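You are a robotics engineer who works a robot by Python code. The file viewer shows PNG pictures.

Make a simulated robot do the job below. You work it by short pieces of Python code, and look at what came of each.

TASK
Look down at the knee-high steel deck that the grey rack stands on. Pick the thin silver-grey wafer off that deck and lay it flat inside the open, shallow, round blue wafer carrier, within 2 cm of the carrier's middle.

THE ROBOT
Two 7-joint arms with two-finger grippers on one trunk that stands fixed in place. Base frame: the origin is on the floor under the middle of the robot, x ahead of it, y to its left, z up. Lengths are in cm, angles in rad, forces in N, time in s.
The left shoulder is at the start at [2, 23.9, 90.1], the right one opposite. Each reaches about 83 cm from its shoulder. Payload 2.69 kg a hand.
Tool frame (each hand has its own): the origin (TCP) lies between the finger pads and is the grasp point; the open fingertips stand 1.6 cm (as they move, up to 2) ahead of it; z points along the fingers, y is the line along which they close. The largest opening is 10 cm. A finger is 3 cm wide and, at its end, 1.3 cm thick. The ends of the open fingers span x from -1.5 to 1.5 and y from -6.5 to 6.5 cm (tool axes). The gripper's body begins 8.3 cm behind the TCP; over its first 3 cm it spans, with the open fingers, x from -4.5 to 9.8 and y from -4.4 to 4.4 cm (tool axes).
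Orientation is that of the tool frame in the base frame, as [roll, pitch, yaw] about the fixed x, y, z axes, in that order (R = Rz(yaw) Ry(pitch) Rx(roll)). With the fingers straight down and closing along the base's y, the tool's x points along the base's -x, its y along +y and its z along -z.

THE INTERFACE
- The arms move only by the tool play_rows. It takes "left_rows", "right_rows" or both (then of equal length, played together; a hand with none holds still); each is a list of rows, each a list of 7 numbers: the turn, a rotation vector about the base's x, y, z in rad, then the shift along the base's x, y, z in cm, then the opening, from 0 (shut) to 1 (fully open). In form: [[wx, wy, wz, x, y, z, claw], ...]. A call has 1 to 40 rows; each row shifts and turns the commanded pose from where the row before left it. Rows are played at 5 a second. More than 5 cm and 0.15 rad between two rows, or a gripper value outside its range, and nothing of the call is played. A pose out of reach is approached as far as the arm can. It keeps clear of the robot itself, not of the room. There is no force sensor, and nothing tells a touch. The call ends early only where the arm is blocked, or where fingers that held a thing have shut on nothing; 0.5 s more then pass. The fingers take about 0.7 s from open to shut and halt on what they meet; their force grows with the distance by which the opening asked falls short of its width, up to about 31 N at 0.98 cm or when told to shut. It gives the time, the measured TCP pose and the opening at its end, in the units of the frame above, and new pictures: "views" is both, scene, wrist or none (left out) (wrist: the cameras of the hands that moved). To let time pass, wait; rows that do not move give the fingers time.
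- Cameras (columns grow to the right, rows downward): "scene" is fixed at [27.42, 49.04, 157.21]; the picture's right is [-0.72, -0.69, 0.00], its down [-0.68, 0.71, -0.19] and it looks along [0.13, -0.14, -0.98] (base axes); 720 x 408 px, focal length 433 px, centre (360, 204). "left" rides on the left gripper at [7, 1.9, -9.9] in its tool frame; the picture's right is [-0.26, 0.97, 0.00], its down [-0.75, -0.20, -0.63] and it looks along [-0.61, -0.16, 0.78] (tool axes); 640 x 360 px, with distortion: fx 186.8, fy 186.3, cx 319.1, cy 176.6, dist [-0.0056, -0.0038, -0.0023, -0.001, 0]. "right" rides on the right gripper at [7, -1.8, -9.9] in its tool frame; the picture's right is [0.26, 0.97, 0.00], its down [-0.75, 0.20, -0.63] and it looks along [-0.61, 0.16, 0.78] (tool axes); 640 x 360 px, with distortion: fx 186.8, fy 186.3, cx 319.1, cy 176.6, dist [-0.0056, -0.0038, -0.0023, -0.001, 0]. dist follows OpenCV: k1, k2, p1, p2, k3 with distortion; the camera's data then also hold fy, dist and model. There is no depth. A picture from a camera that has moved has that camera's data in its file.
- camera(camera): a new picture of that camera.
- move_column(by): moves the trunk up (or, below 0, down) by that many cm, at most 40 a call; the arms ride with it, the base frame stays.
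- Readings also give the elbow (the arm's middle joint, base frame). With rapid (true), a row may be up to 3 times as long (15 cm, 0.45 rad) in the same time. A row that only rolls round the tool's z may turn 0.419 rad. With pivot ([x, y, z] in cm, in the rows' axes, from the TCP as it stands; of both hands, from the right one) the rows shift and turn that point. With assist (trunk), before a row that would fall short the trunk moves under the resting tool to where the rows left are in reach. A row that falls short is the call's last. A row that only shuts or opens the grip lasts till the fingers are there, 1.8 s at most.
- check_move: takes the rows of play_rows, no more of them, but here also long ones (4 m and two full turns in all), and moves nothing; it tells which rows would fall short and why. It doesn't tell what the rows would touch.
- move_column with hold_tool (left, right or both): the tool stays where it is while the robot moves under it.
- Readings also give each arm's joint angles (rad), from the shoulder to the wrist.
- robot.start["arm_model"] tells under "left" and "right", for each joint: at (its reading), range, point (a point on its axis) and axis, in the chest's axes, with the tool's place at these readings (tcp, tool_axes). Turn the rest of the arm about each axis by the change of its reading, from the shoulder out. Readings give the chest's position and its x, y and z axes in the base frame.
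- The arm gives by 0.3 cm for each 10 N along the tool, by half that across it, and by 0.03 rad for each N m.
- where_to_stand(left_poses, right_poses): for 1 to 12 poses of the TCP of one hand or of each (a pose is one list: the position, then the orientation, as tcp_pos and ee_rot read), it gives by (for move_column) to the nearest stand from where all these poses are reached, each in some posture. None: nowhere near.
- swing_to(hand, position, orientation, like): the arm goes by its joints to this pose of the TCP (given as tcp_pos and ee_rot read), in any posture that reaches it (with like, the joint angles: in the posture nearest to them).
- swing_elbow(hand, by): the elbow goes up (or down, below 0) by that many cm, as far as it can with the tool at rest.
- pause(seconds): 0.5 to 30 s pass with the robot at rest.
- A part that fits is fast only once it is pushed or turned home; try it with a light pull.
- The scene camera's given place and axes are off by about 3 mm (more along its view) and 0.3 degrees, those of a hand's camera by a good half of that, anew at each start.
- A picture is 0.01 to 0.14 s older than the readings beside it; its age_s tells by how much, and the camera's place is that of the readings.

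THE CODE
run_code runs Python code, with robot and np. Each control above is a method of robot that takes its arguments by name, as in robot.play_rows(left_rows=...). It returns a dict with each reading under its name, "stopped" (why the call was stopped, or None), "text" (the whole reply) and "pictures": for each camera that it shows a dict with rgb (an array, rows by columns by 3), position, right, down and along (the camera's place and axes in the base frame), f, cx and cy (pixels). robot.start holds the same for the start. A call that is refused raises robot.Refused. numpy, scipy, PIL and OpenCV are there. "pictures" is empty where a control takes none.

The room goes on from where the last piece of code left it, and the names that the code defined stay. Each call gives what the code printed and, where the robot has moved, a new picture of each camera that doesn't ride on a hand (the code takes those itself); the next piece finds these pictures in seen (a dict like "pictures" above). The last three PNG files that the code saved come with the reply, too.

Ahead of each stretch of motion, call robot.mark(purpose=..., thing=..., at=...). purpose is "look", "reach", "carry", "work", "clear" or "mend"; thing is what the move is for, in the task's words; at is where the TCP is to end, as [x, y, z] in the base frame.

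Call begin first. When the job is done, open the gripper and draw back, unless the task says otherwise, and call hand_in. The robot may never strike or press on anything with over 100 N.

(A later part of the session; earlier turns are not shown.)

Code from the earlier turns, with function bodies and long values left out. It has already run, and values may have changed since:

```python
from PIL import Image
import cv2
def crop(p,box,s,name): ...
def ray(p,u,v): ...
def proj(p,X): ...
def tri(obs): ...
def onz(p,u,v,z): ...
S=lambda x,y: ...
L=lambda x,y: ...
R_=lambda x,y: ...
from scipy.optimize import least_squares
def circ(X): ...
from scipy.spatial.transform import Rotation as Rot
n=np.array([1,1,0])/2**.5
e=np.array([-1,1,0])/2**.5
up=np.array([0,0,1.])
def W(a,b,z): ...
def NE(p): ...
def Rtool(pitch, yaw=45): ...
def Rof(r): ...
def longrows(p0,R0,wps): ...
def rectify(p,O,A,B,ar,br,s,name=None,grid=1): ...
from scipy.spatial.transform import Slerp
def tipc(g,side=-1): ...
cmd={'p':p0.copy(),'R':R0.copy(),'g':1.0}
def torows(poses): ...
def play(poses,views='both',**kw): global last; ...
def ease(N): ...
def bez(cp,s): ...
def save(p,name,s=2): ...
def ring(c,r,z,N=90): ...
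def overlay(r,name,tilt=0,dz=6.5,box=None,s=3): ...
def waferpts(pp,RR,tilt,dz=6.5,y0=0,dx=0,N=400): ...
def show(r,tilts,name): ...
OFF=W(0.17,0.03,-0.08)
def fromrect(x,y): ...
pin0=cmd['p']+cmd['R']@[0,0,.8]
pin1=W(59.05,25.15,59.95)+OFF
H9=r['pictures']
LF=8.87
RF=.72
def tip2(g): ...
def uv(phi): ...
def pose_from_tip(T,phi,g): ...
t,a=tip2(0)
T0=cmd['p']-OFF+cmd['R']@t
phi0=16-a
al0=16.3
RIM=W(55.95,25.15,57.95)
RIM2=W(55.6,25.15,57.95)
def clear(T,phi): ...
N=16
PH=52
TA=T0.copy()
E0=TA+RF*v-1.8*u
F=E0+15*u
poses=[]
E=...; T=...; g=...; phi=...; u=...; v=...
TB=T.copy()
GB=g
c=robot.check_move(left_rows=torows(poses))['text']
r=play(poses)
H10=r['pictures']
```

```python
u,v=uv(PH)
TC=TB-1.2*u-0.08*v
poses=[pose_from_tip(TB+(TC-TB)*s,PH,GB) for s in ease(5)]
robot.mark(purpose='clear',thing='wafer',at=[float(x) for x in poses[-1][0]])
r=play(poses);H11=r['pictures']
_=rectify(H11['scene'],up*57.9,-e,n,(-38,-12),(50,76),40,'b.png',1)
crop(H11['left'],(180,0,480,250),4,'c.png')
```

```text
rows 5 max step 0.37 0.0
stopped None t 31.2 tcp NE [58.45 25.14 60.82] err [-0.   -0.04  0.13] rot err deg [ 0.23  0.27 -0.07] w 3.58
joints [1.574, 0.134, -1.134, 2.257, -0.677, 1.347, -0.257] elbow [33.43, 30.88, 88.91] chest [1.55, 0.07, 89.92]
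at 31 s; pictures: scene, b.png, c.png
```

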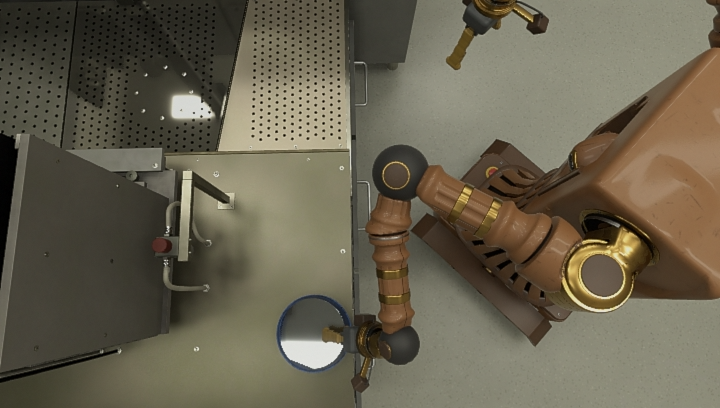

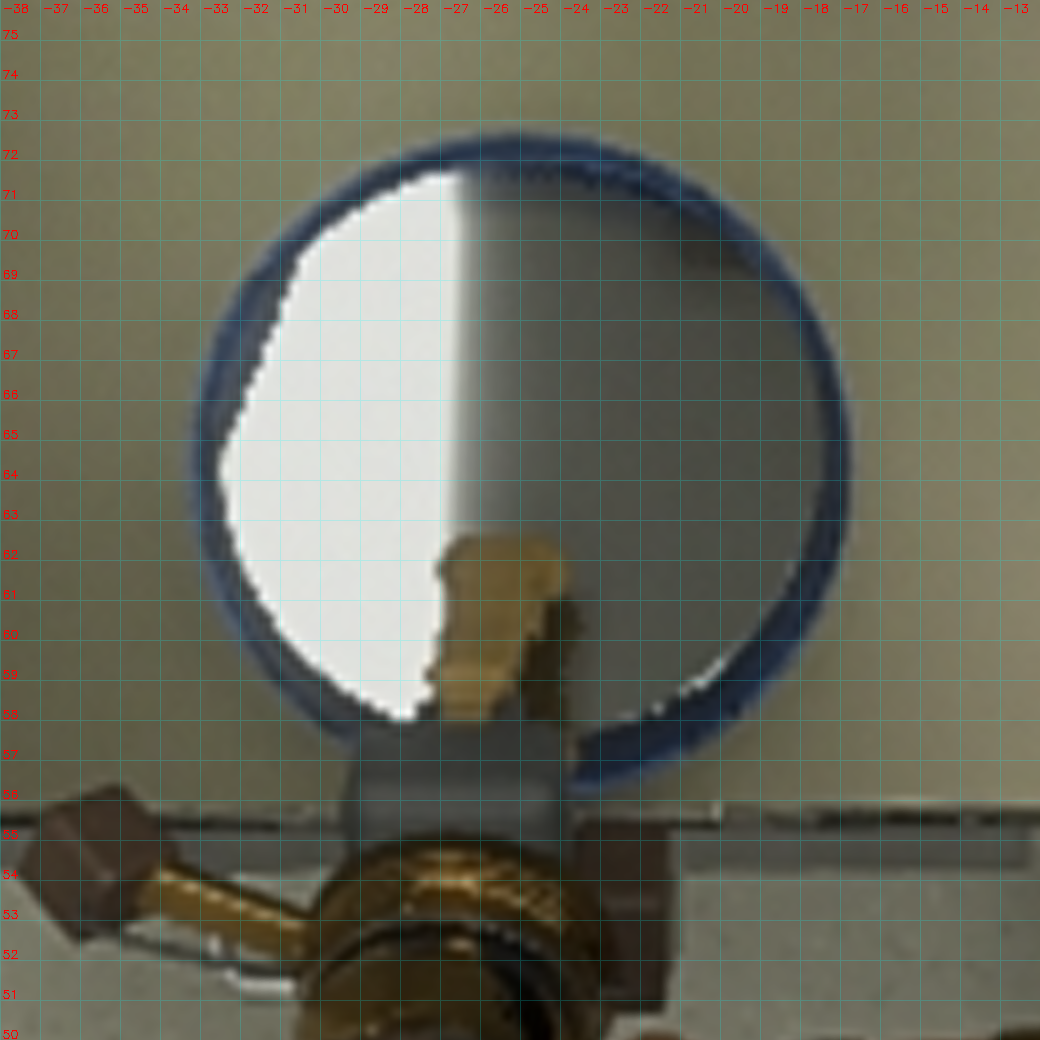

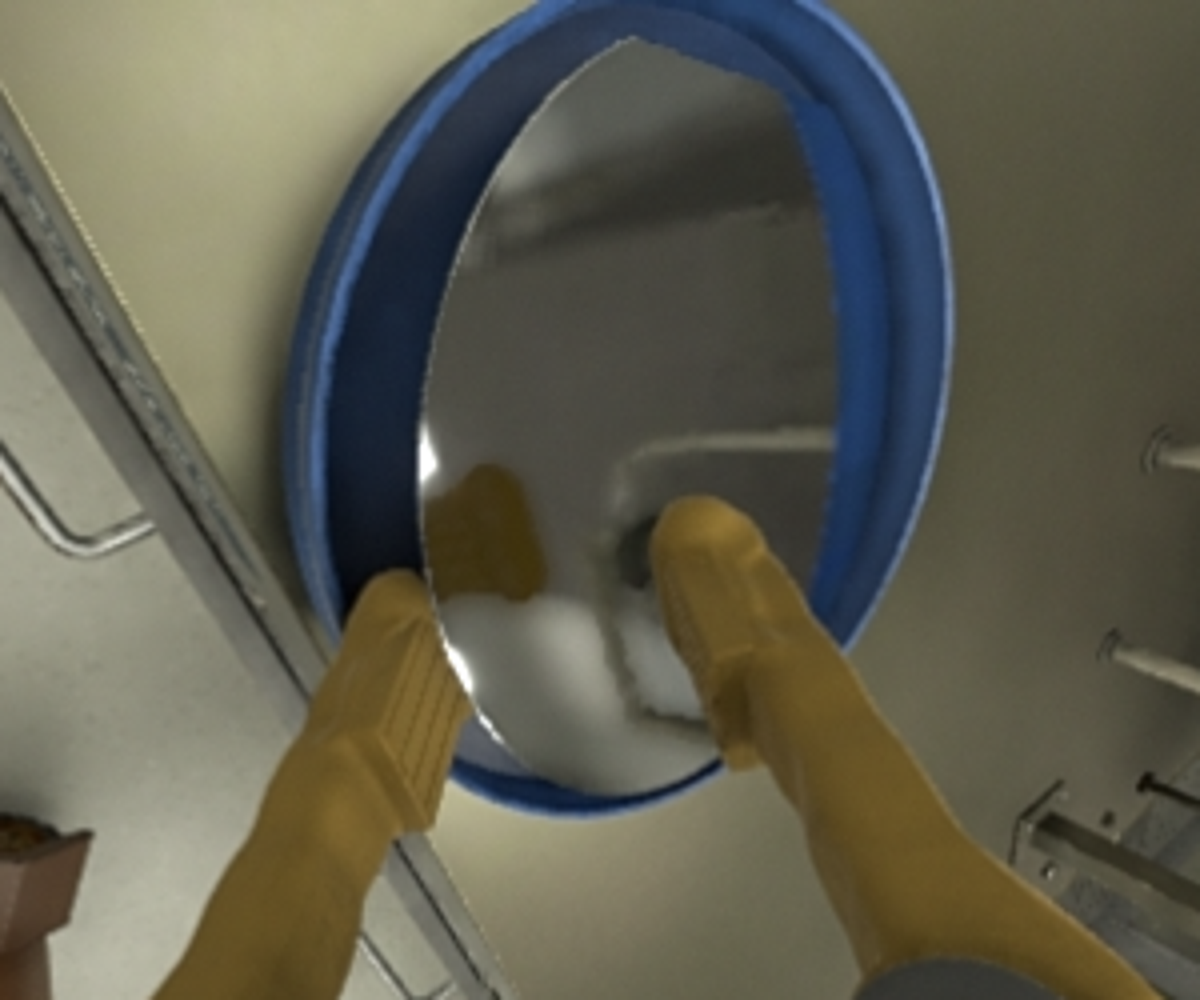

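```python
path=[(56.68,58.58),(56.52,58.72),(56.35,58.83),(56.15,58.91),(55.9,59.0),(55.5,59.25)]
poses=[pose_from_tip(W(a,25.15,z),PH,GB) for a,z in path]
print([clear(W(a,25.15,z),PH)[0] for a,z in path])
pa,Rr,_=poses[-1];pe=pa+W(-7,-1,11)
for s in [.06,.16,.3,.46,.62,.77,.89,.97,1]:
    poses.append((pa+(pe-pa)*s,Rr,GB+(1-GB)*max(0,(s-.16)/.84)))
c=robot.check_move(left_rows=torows(poses))['text'];print(c)
assert c.startswith('every')
robot.mark(purpose='clear',thing='wafer',at=[float(x) for x in pe])
r=play(poses);H12=r['pictures']
_=rectify(H12['scene'],up*56.3,-e,n,(-38,-12),(50,76),40,'b.png',1)
save(H12['left'],'a.png')
_=rectify(H12['left'],up*56.35,-e,n,(-38,-12),(50,76),40,'c.png',1)
```

```text
[np.float64(0.24), np.float64(0.24), np.float64(0.25), np.float64(0.26), np.float64(0.33), np.float64(0.58)]
left hand would fall short: row 12, 13, 14 (row 12: joint 4 at its end (1 is at the shoulder); short by 1.6 cm and 0.0 rad; the last pose is in reach with the trunk moved by 15.0 cm; with assist the robot looks for a place from which the rows are in reach)
Traceback (most recent call last):
  File "code23", line 9, in <module>
    assert c.startswith('every')
           ~~~~~~~~~~~~^^^^^^^^^
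AssertionError
at 31 s; pictures: scene
```

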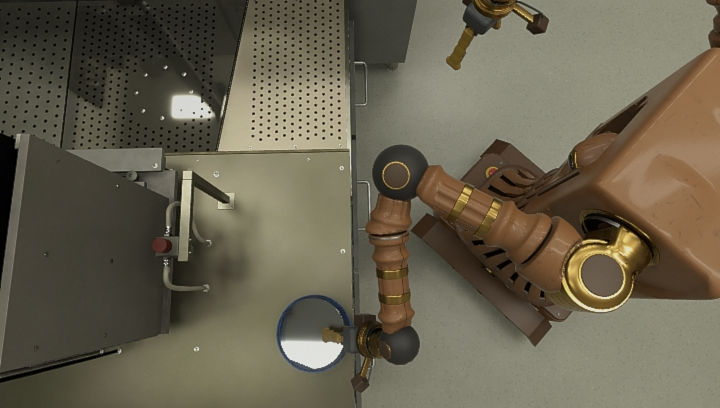

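```python
poses=[pose_from_tip(W(a,25.15,z),PH,GB) for a,z in path]
pa,Rr,_=poses[-1];pe=pa+W(-5,0,13);th=PH+tip2(GB)[1]
for s in [.05,.13,.25,.39,.54,.68,.81,.91,.97,1]:
    poses.append((pa+(pe-pa)*s,Rtool(th+(85-th)*s),GB+(1-GB)*max(0,(s-.13)/.87)))
c=robot.check_move(left_rows=torows(poses))['text'];print(c)
assert c.startswith('every')
robot.mark(purpose='clear',thing='wafer',at=[float(x) for x in pe])
r=play(poses);H12=r['pictures']
_=rectify(H12['scene'],up*56.3,-e,n,(-38,-12),(50,76),40,'b.png',1)
save(H12['left'],'a.png')
_=rectify(H12['left'],up*56.35,-e,n,(-38,-12),(50,76),40,'c.png',1)
```

```text
every row is in reach
rows 16 max step 2.09 0.075
stopped None t 34.9 tcp NE [52.01 25.14 74.58] err [-0.12 -0.04  0.07] rot err deg [-0.17  0.1   0.1 ] w 9.8
joints [1.847, 0.061, -1.618, 2.211, -1.712, 1.436, 0.082] elbow [32.86, 28.98, 98.87] chest [1.55, 0.07, 89.92]
at 35 s; pictures: scene, b.png, a.png, c.png
```

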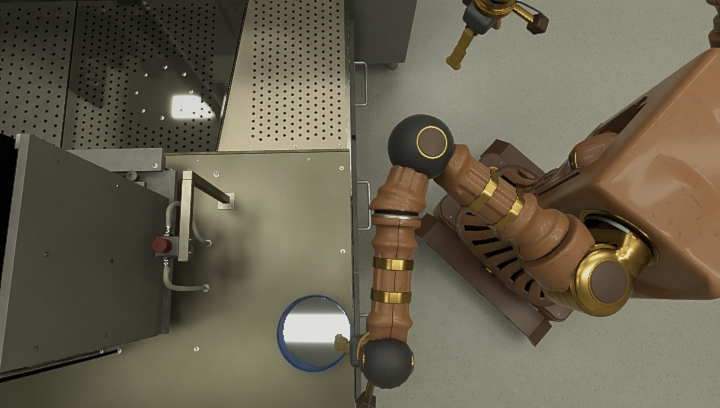

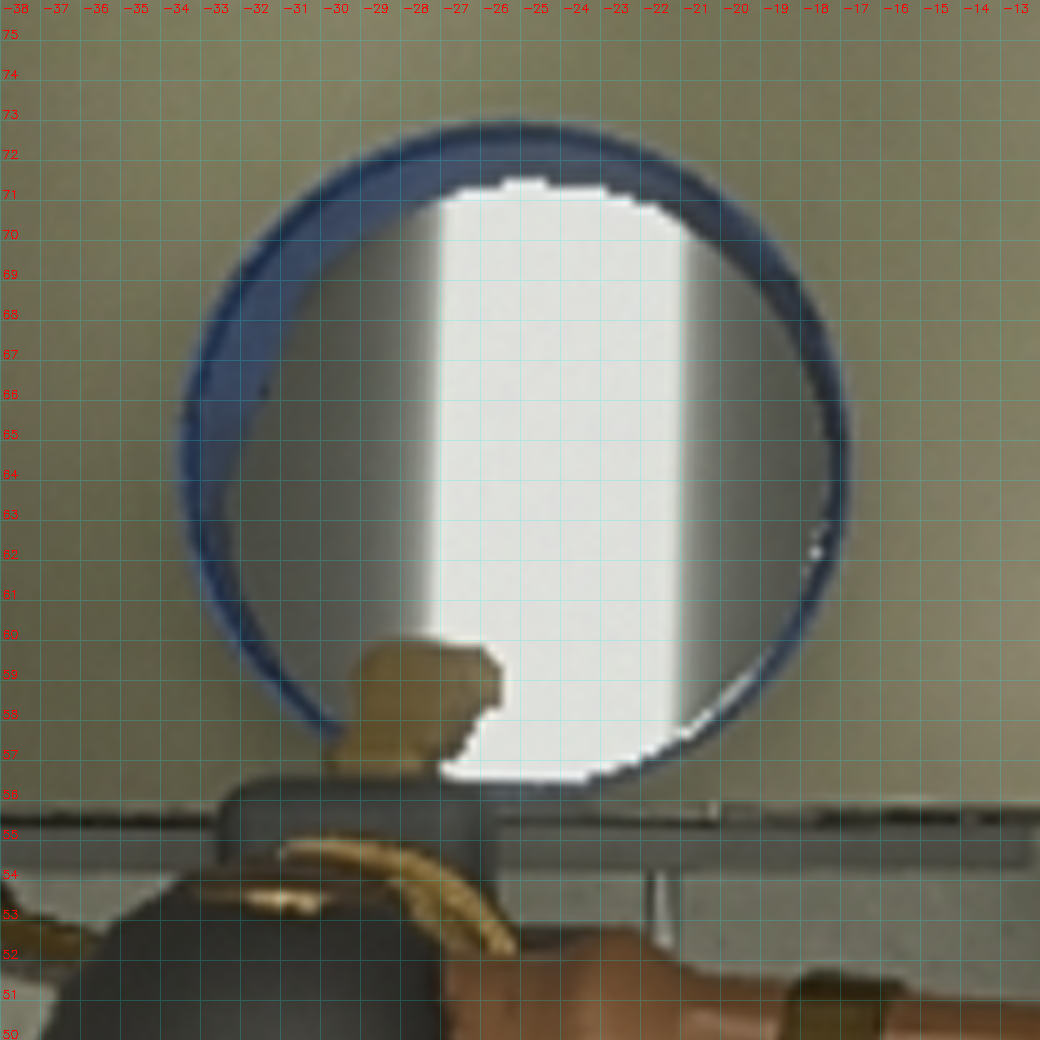

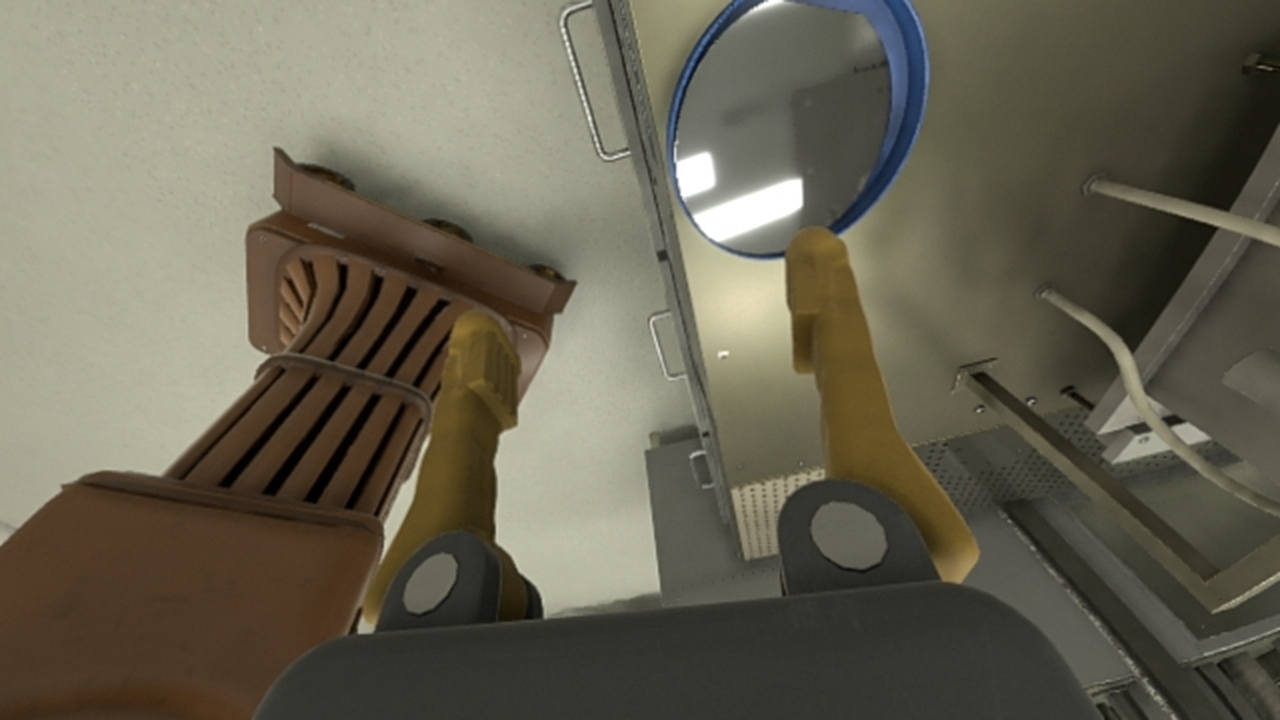

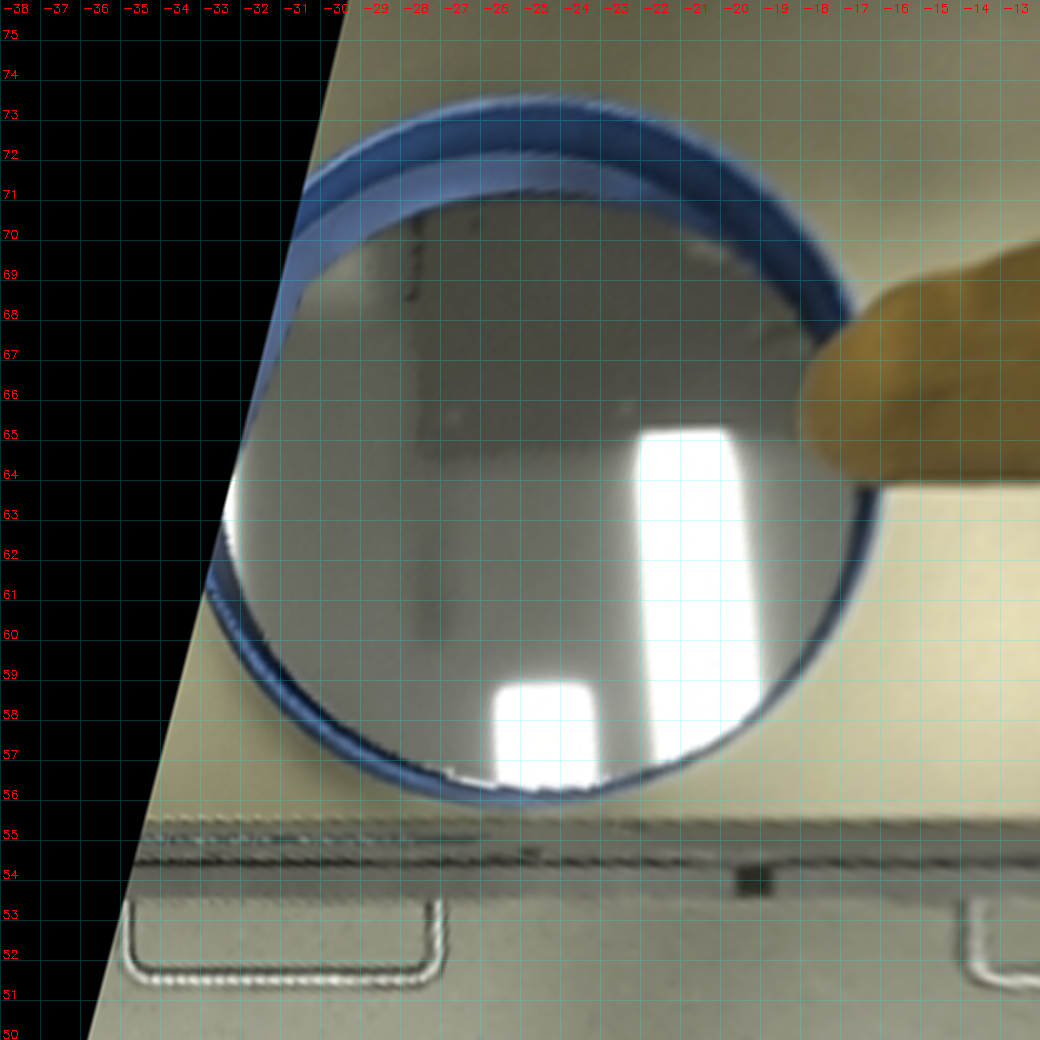

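```python
rr=robot.camera(camera='right')['pictures']['right'];crop(rr,(540,20,640,160),7,'a.png')
ll=robot.camera(camera='left')['pictures']['left'];crop(ll,(310,0,490,150),6,'b.png')
print('wafer',circ([(76-y/40,38-x/40) for x,y in [(520,180),(690,235),(828,470),(730,700),(530,783),(226,490),(300,680)]]))
sc=H12['scene']
print('carrier',circ([NE(onz(sc,*proj(sc,W(76-y/40,38-x/40,56.3))[0],57.9)) for x,y in [(515,118),(852,460),(177,455),(275,218),(755,220),(280,695),(750,700)]]))
```

```text
wafer (array([63.94, 24.86,  7.5 ]), np.float64(0.08198405923809648))
carrier (array([64.44, 24.97,  8.3 ]), np.float64(0.04343778088676942))
at 35 s; pictures: a.png, b.png
```

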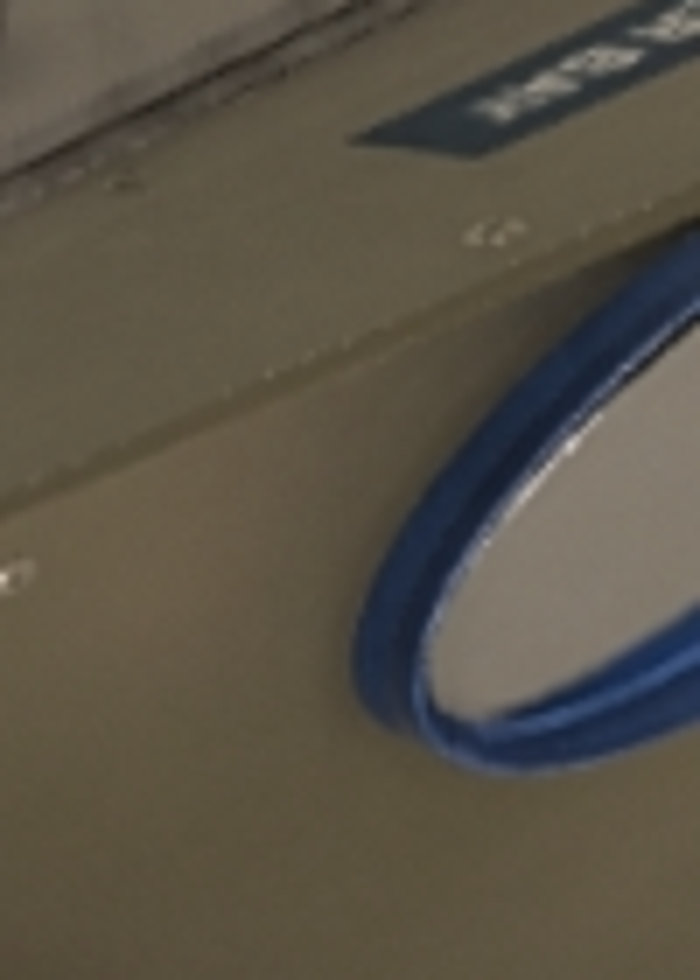

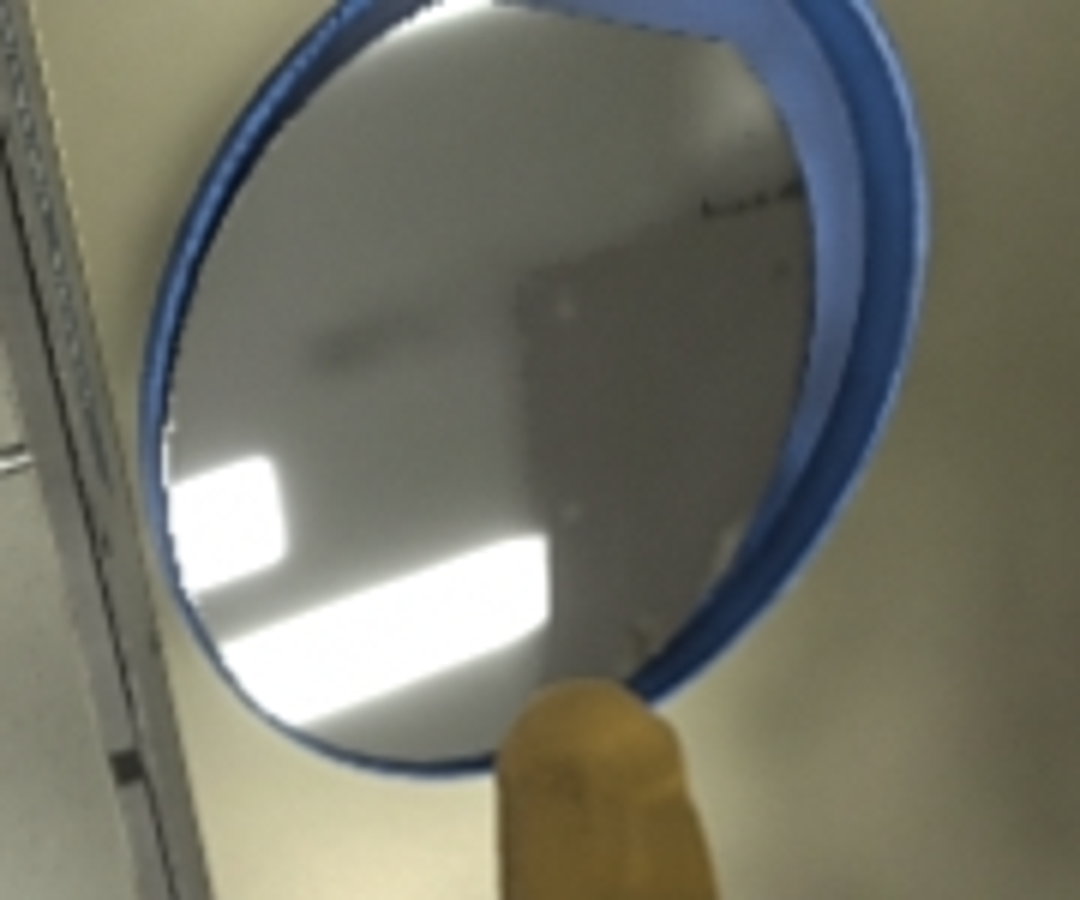

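```python
obs=[(rr,540+x/7,20+y/7) for x,y in [(690,335),(640,375),(570,445),(490,540),(445,610),(432,670),(450,710),(480,720),(560,692),(630,652),(690,605)]]
obs+=[(ll,310+x/6,y/6) for x,y in [(400,22),(300,112),(220,240),(175,370),(163,470),(190,595),(270,708),(360,755),(450,762),(690,635),(770,485),(812,300),(800,160),(760,70)]]
obs+=[(sc,*proj(sc,W(76-y/40-.33,38-x/40+.05,56.3))[0]) for x,y in [(520,180),(690,235),(828,470),(730,700),(530,783),(226,490),(300,680)]]
def fitwafer(obs):
    rs=[ray(*o) for o in obs]
    def res(q):
        c=W(*q[:3]);nn=up+q[3]*n+q[4]*e
        return [np.linalg.norm(o+d*((c-o)@nn)/(d@nn)-c)-7.5 for o,d in rs]
    f=least_squares(res,[63.6,25,56.5,0,0]);print(f.x[:3],'tilt',np.degrees(f.x[3:]),'res',np.abs(f.fun).max());return f.x
q=fitwafer(obs)
def ov(p,box,s,name):
    im=cv2.resize(p['rgb'],None,fx=s,fy=s,interpolation=cv2.INTER_CUBIC)
    cv2.polylines(im,[(proj(p,ring((63.6,24.9),7.5,56.3))*s).astype(np.int32)],False,(255,0,0),1)
    cv2.polylines(im,[(proj(p,ring((64.1,25.0),8.25,57.95))*s).astype(np.int32)],False,(255,255,0),1)
    X=[W(63.45+7.45*np.cos(t),24.85+7.5*np.sin(t),57.12-.85*np.cos(t)) for t in np.linspace(0,6.29,90)]
    cv2.polylines(im,[(proj(p,X)*s).astype(np.int32)],False,(0,255,0),1)
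    Image.fromarray(im[box[1]*s:box[3]*s,box[0]*s:box[2]*s]).save(name)
ov(rr,(570,40,640,145),10,'a.png')
acc=np.mean([robot.camera(camera='left')['pictures']['left']['rgb'] for _ in range(4)],0).astype('u1')
l2=dict(ll,rgb=acc)
_=rectify(l2,up*57.95,-e,n,(-33,-16),(53,66),70,'b.png',1)
```

```text
[63.82 24.84 56.13] tilt [6.78 8.91] res 0.878510777052913
at 35 s; pictures: a.png, b.png
```

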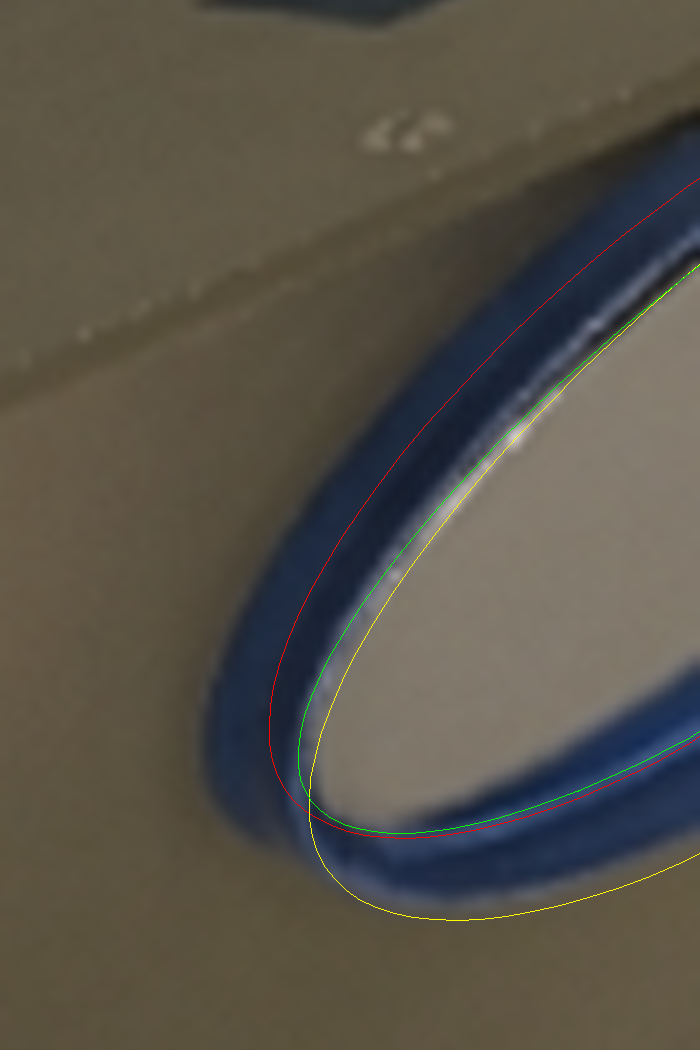

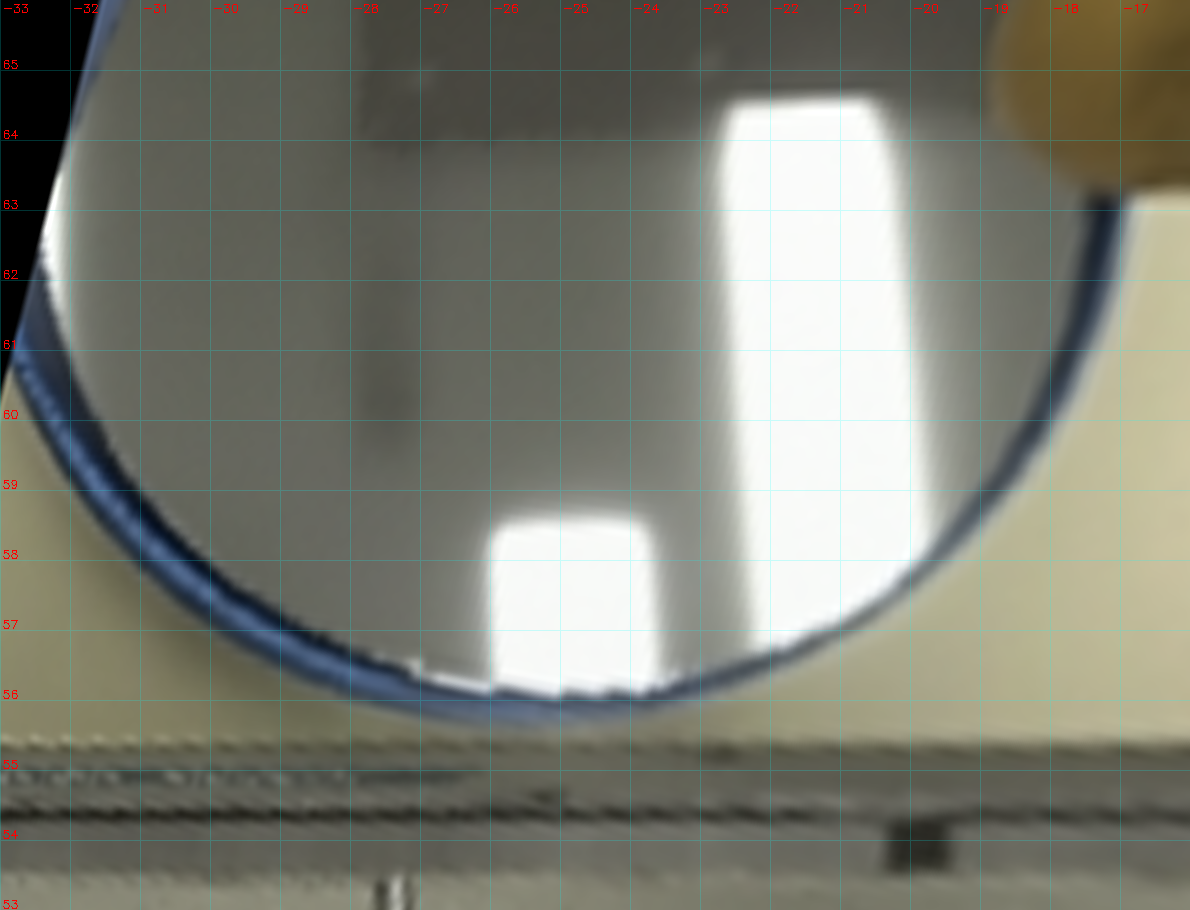

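```python
Rm=Rtool(90,57);dm=Rm[:,1];CC=W(64.1,25.0,0)
GM=.40;half=GM*5+RF
pm=CC+dm*(8.35+.45+RF-half)+up*59.4+OFF
print('inner tip',NE(pm-OFF-dm*half),'outer',NE(pm-OFF+dm*half))
pa=cmd['p'].copy();sl=Slerp([0,1],Rot.from_matrix([cmd['R'],Rm]))
poses=[(bez([pa,pm+up*11-n*2,pm+up*6,pm],s),sl(min(1,s*1.2)).as_matrix(),1+(GM-1)*min(1,(i+1)/8)) for i,s in enumerate(ease(15))]
c=robot.check_move(left_rows=torows(poses))['text'];print(c)
assert c.startswith('every')
robot.mark(purpose='mend',thing='wafer',at=[float(x) for x in pm-up])
r=play(poses);H13=r['pictures']
crop(H13['left'],(140,0,460,260),4,'a.png')
_=rectify(H13['left'],up*57.95,-e,n,(-36,-14),(53,77),40,'b.png',1)
```

```text
inner tip [68.09 25.85 59.4 ] outer [73.41 26.98 59.4 ]
every row is in reach
rows 15 max step 3.07 0.028
stopped None t 38.3 tcp NE [70.85 26.36 59.52] err [-0.07 -0.08  0.2 ] rot err deg [0.   0.27 0.08] w 3.96
joints [1.51, 0.424, -1.311, 1.241, -1.581, 1.335, 0.894] elbow [30.04, 39.6, 87.72] chest [1.65, 0.04, 90.07]
at 38 s; pictures: scene, a.png, b.png
```

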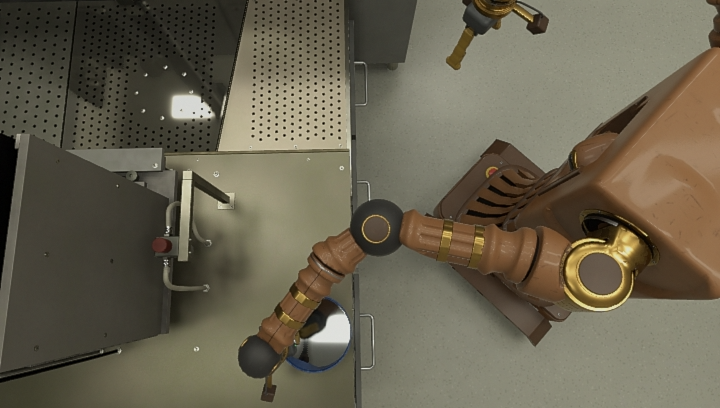

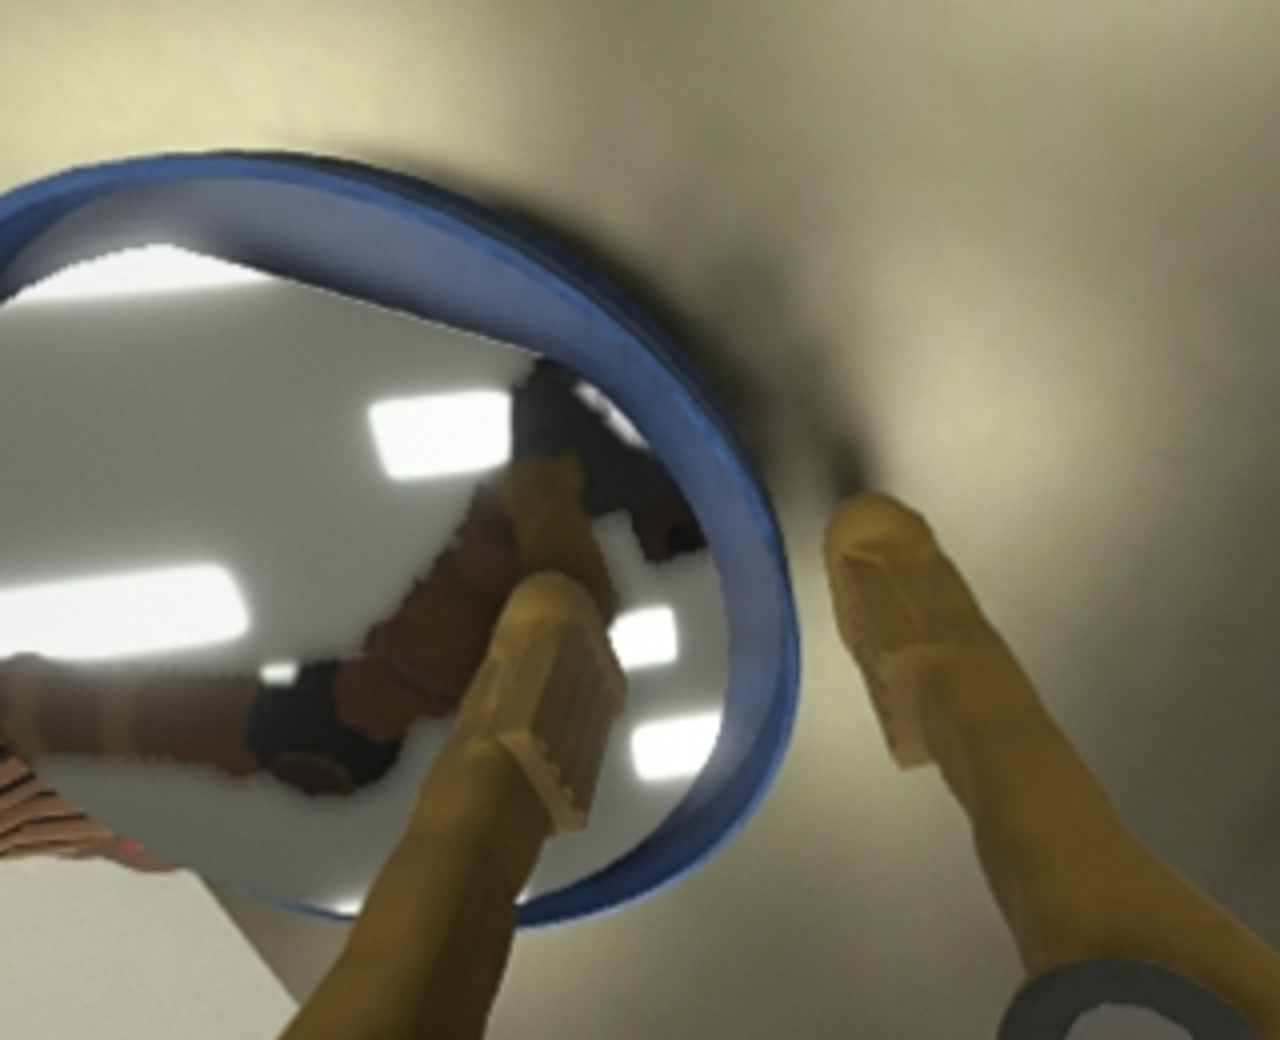

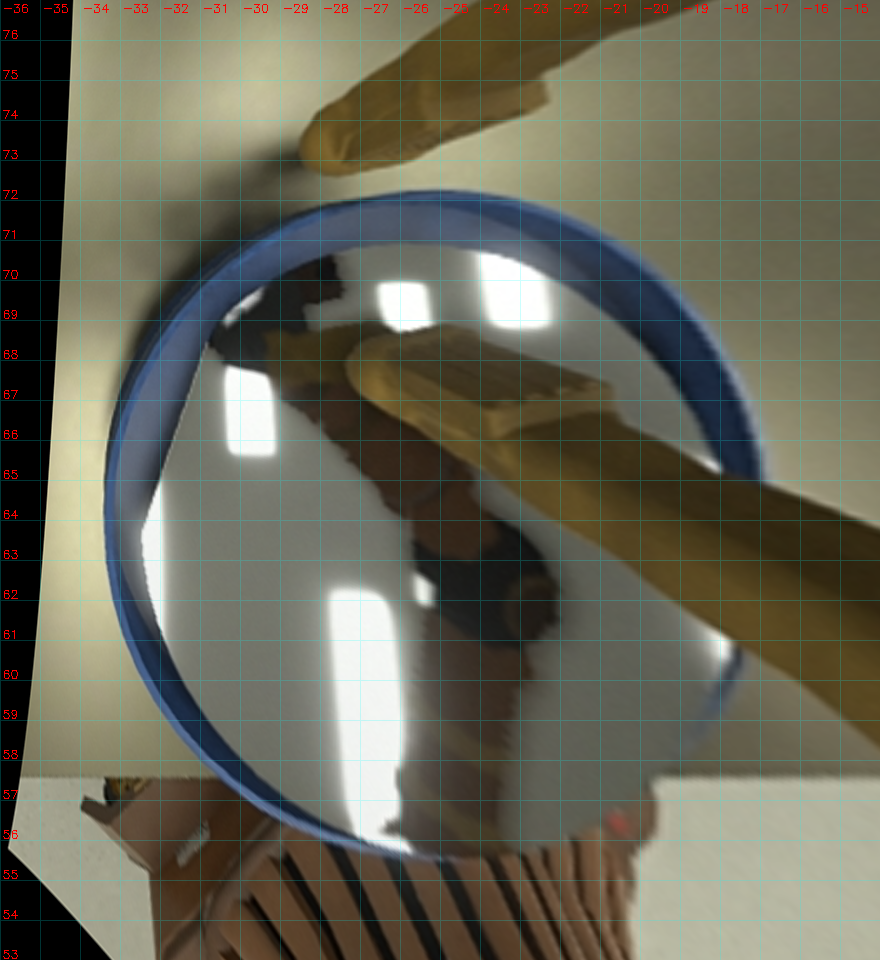

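```python
pa=cmd['p'].copy();pt=pa+dm*.3;pt[2]=58.3
poses=[(pa+(pt-pa)*s,Rm,GM) for s in (.35,.7,.9,1)]+[(pt,Rm,GM)]
poses+=[(pt+dm*.07*k,Rm,GM-.033*k) for k in (1,2,3)]
robot.mark(purpose='mend',thing='wafer',at=[float(x) for x in poses[-1][0]])
r=play(poses);H14=r['pictures']
crop(H14['left'],(100,0,460,260),4,'a.png')
_=rectify(H14['left'],up*57.95,-e,n,(-36,-14),(53,77),40,'b.png',1)
rr=robot.camera(camera='right')['pictures']['right'];crop(rr,(540,20,640,160),7,'c.png')
```

```text
rows 8 max step 0.37 0.0
stopped None t 40.6 tcp NE [71.38 26.61 58.47] err [-0.04  0.06  0.17] rot err deg [0.13 0.24 0.02] w 3.01
joints [1.487, 0.445, -1.293, 1.197, -1.573, 1.321, 0.913] elbow [29.85, 40.48, 86.64] chest [1.65, 0.05, 90.06]
at 41 s; pictures: scene, a.png, b.png, c.png
```

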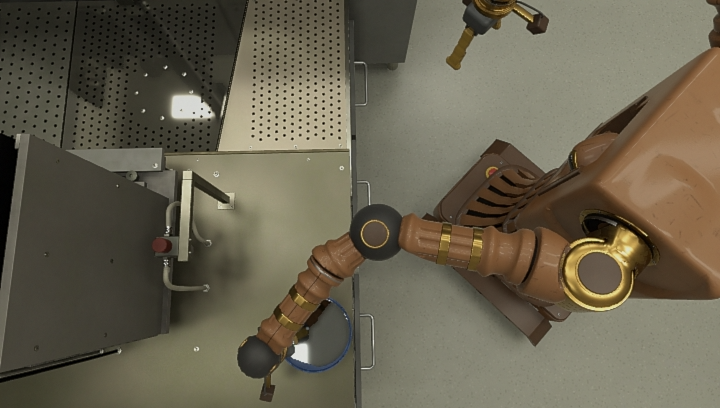

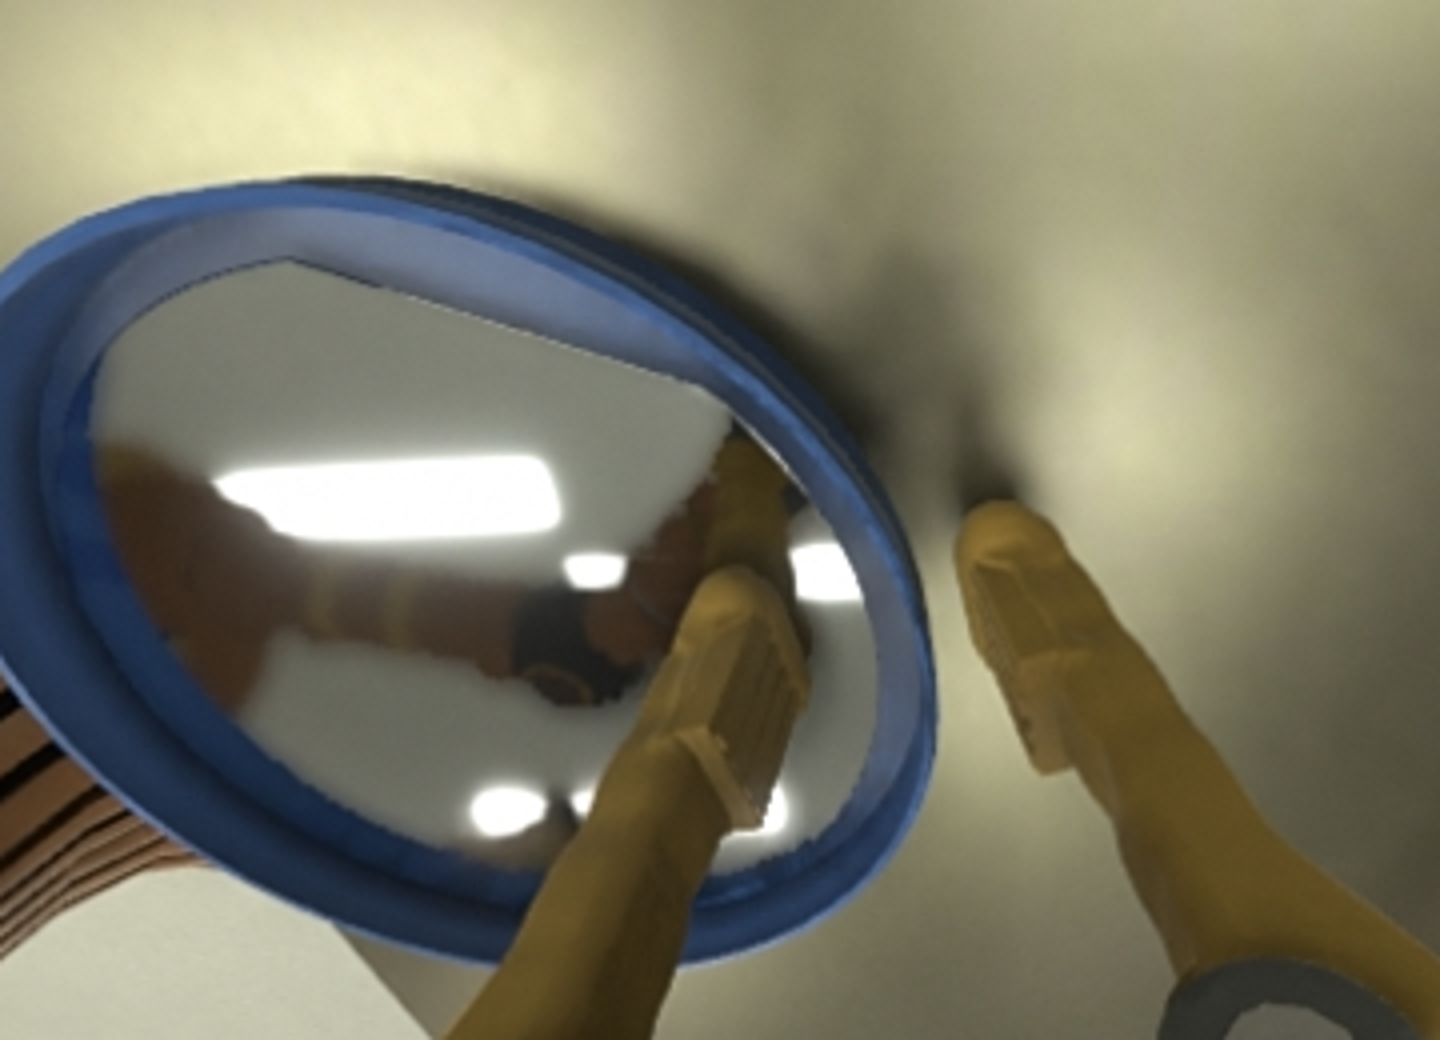

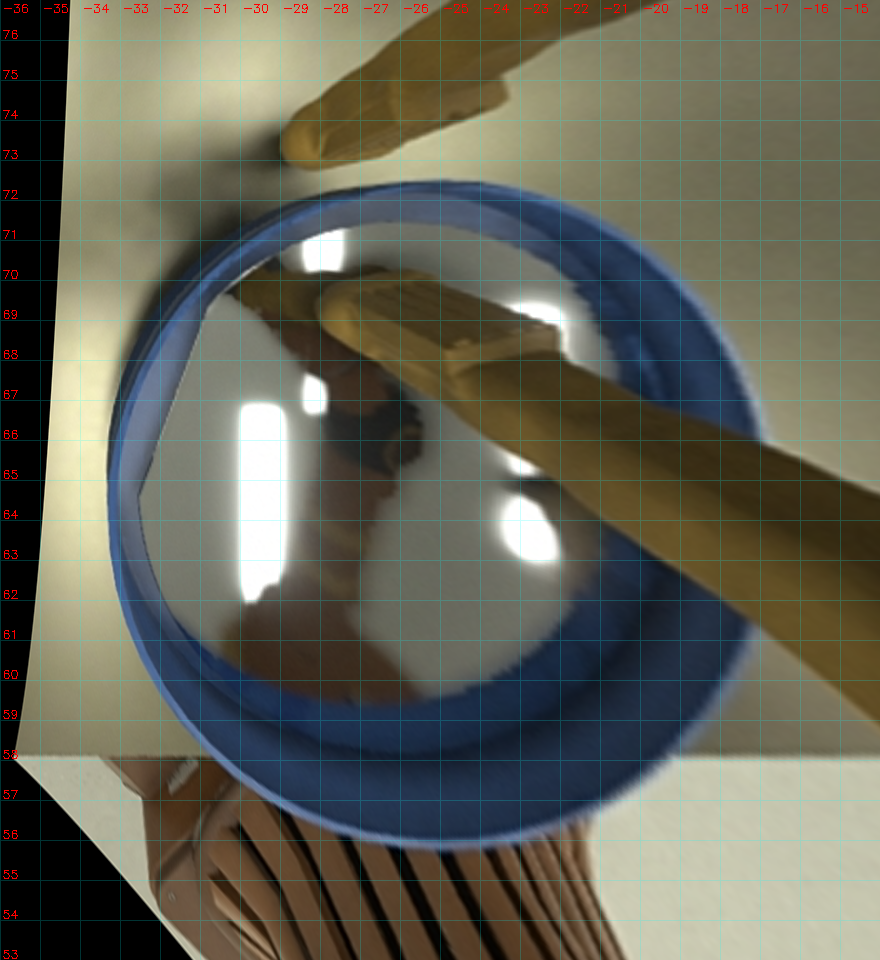

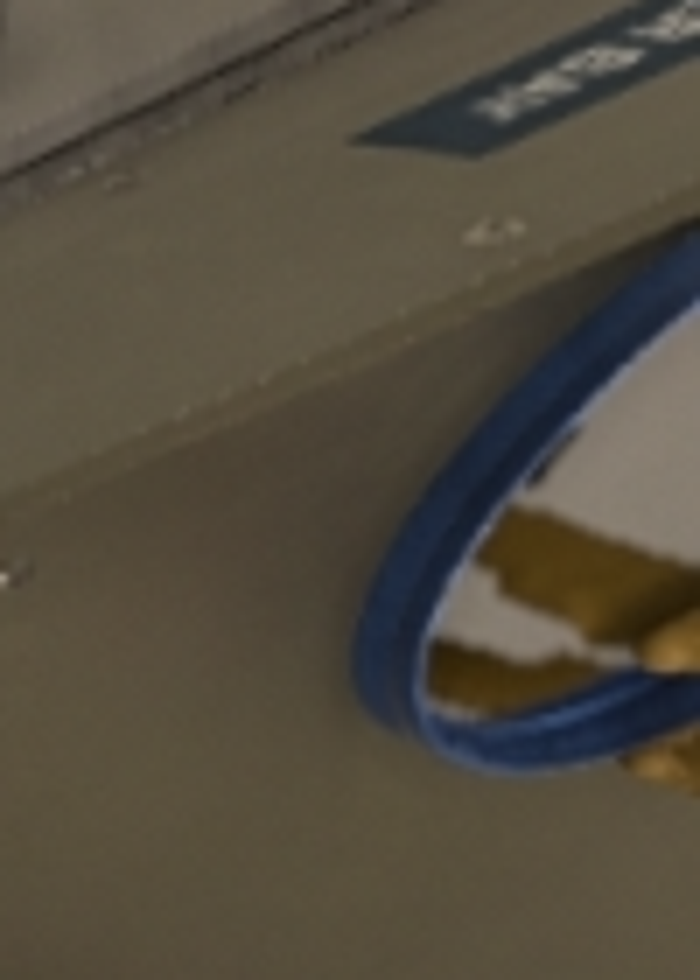

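```python
pa=cmd['p'].copy();g0=cmd['g'];pe=W(60,10,74)
poses=[(bez([pa,pa+up*10,pe],s),Rm,g0+(1-g0)*max(0,(s-.2)/.8)) for s in ease(12)]
c=robot.check_move(left_rows=torows(poses))['text'];print(c)
assert c.startswith('every')
robot.mark(purpose='clear',thing='wafer',at=[float(x) for x in pe])
r=play(poses);H15=r['pictures']
_=rectify(H15['scene'],up*56.3,-e,n,(-38,-12),(50,76),40,'b.png',1)
rr=robot.camera(camera='right')['pictures']['right'];crop(rr,(540,20,640,160),7,'c.png')
_=rectify(H14['left'],up*56.3,-e,n,(-36,-14),(53,77),40,'a.png',1)
```

```text
every row is in reach
rows 12 max step 3.75 0.0
stopped None t 43.5 tcp NE [59.97 10.12 74.12] err [-0.03  0.12  0.12] rot err deg [0.13 0.24 0.02] w 9.82
joints [1.777, -0.223, -1.525, 1.894, -1.749, 1.511, 0.906] elbow [33.31, 19.61, 96.53] chest [1.65, 0.04, 90.11]
at 43 s; pictures: scene, b.png, c.png, a.png
```

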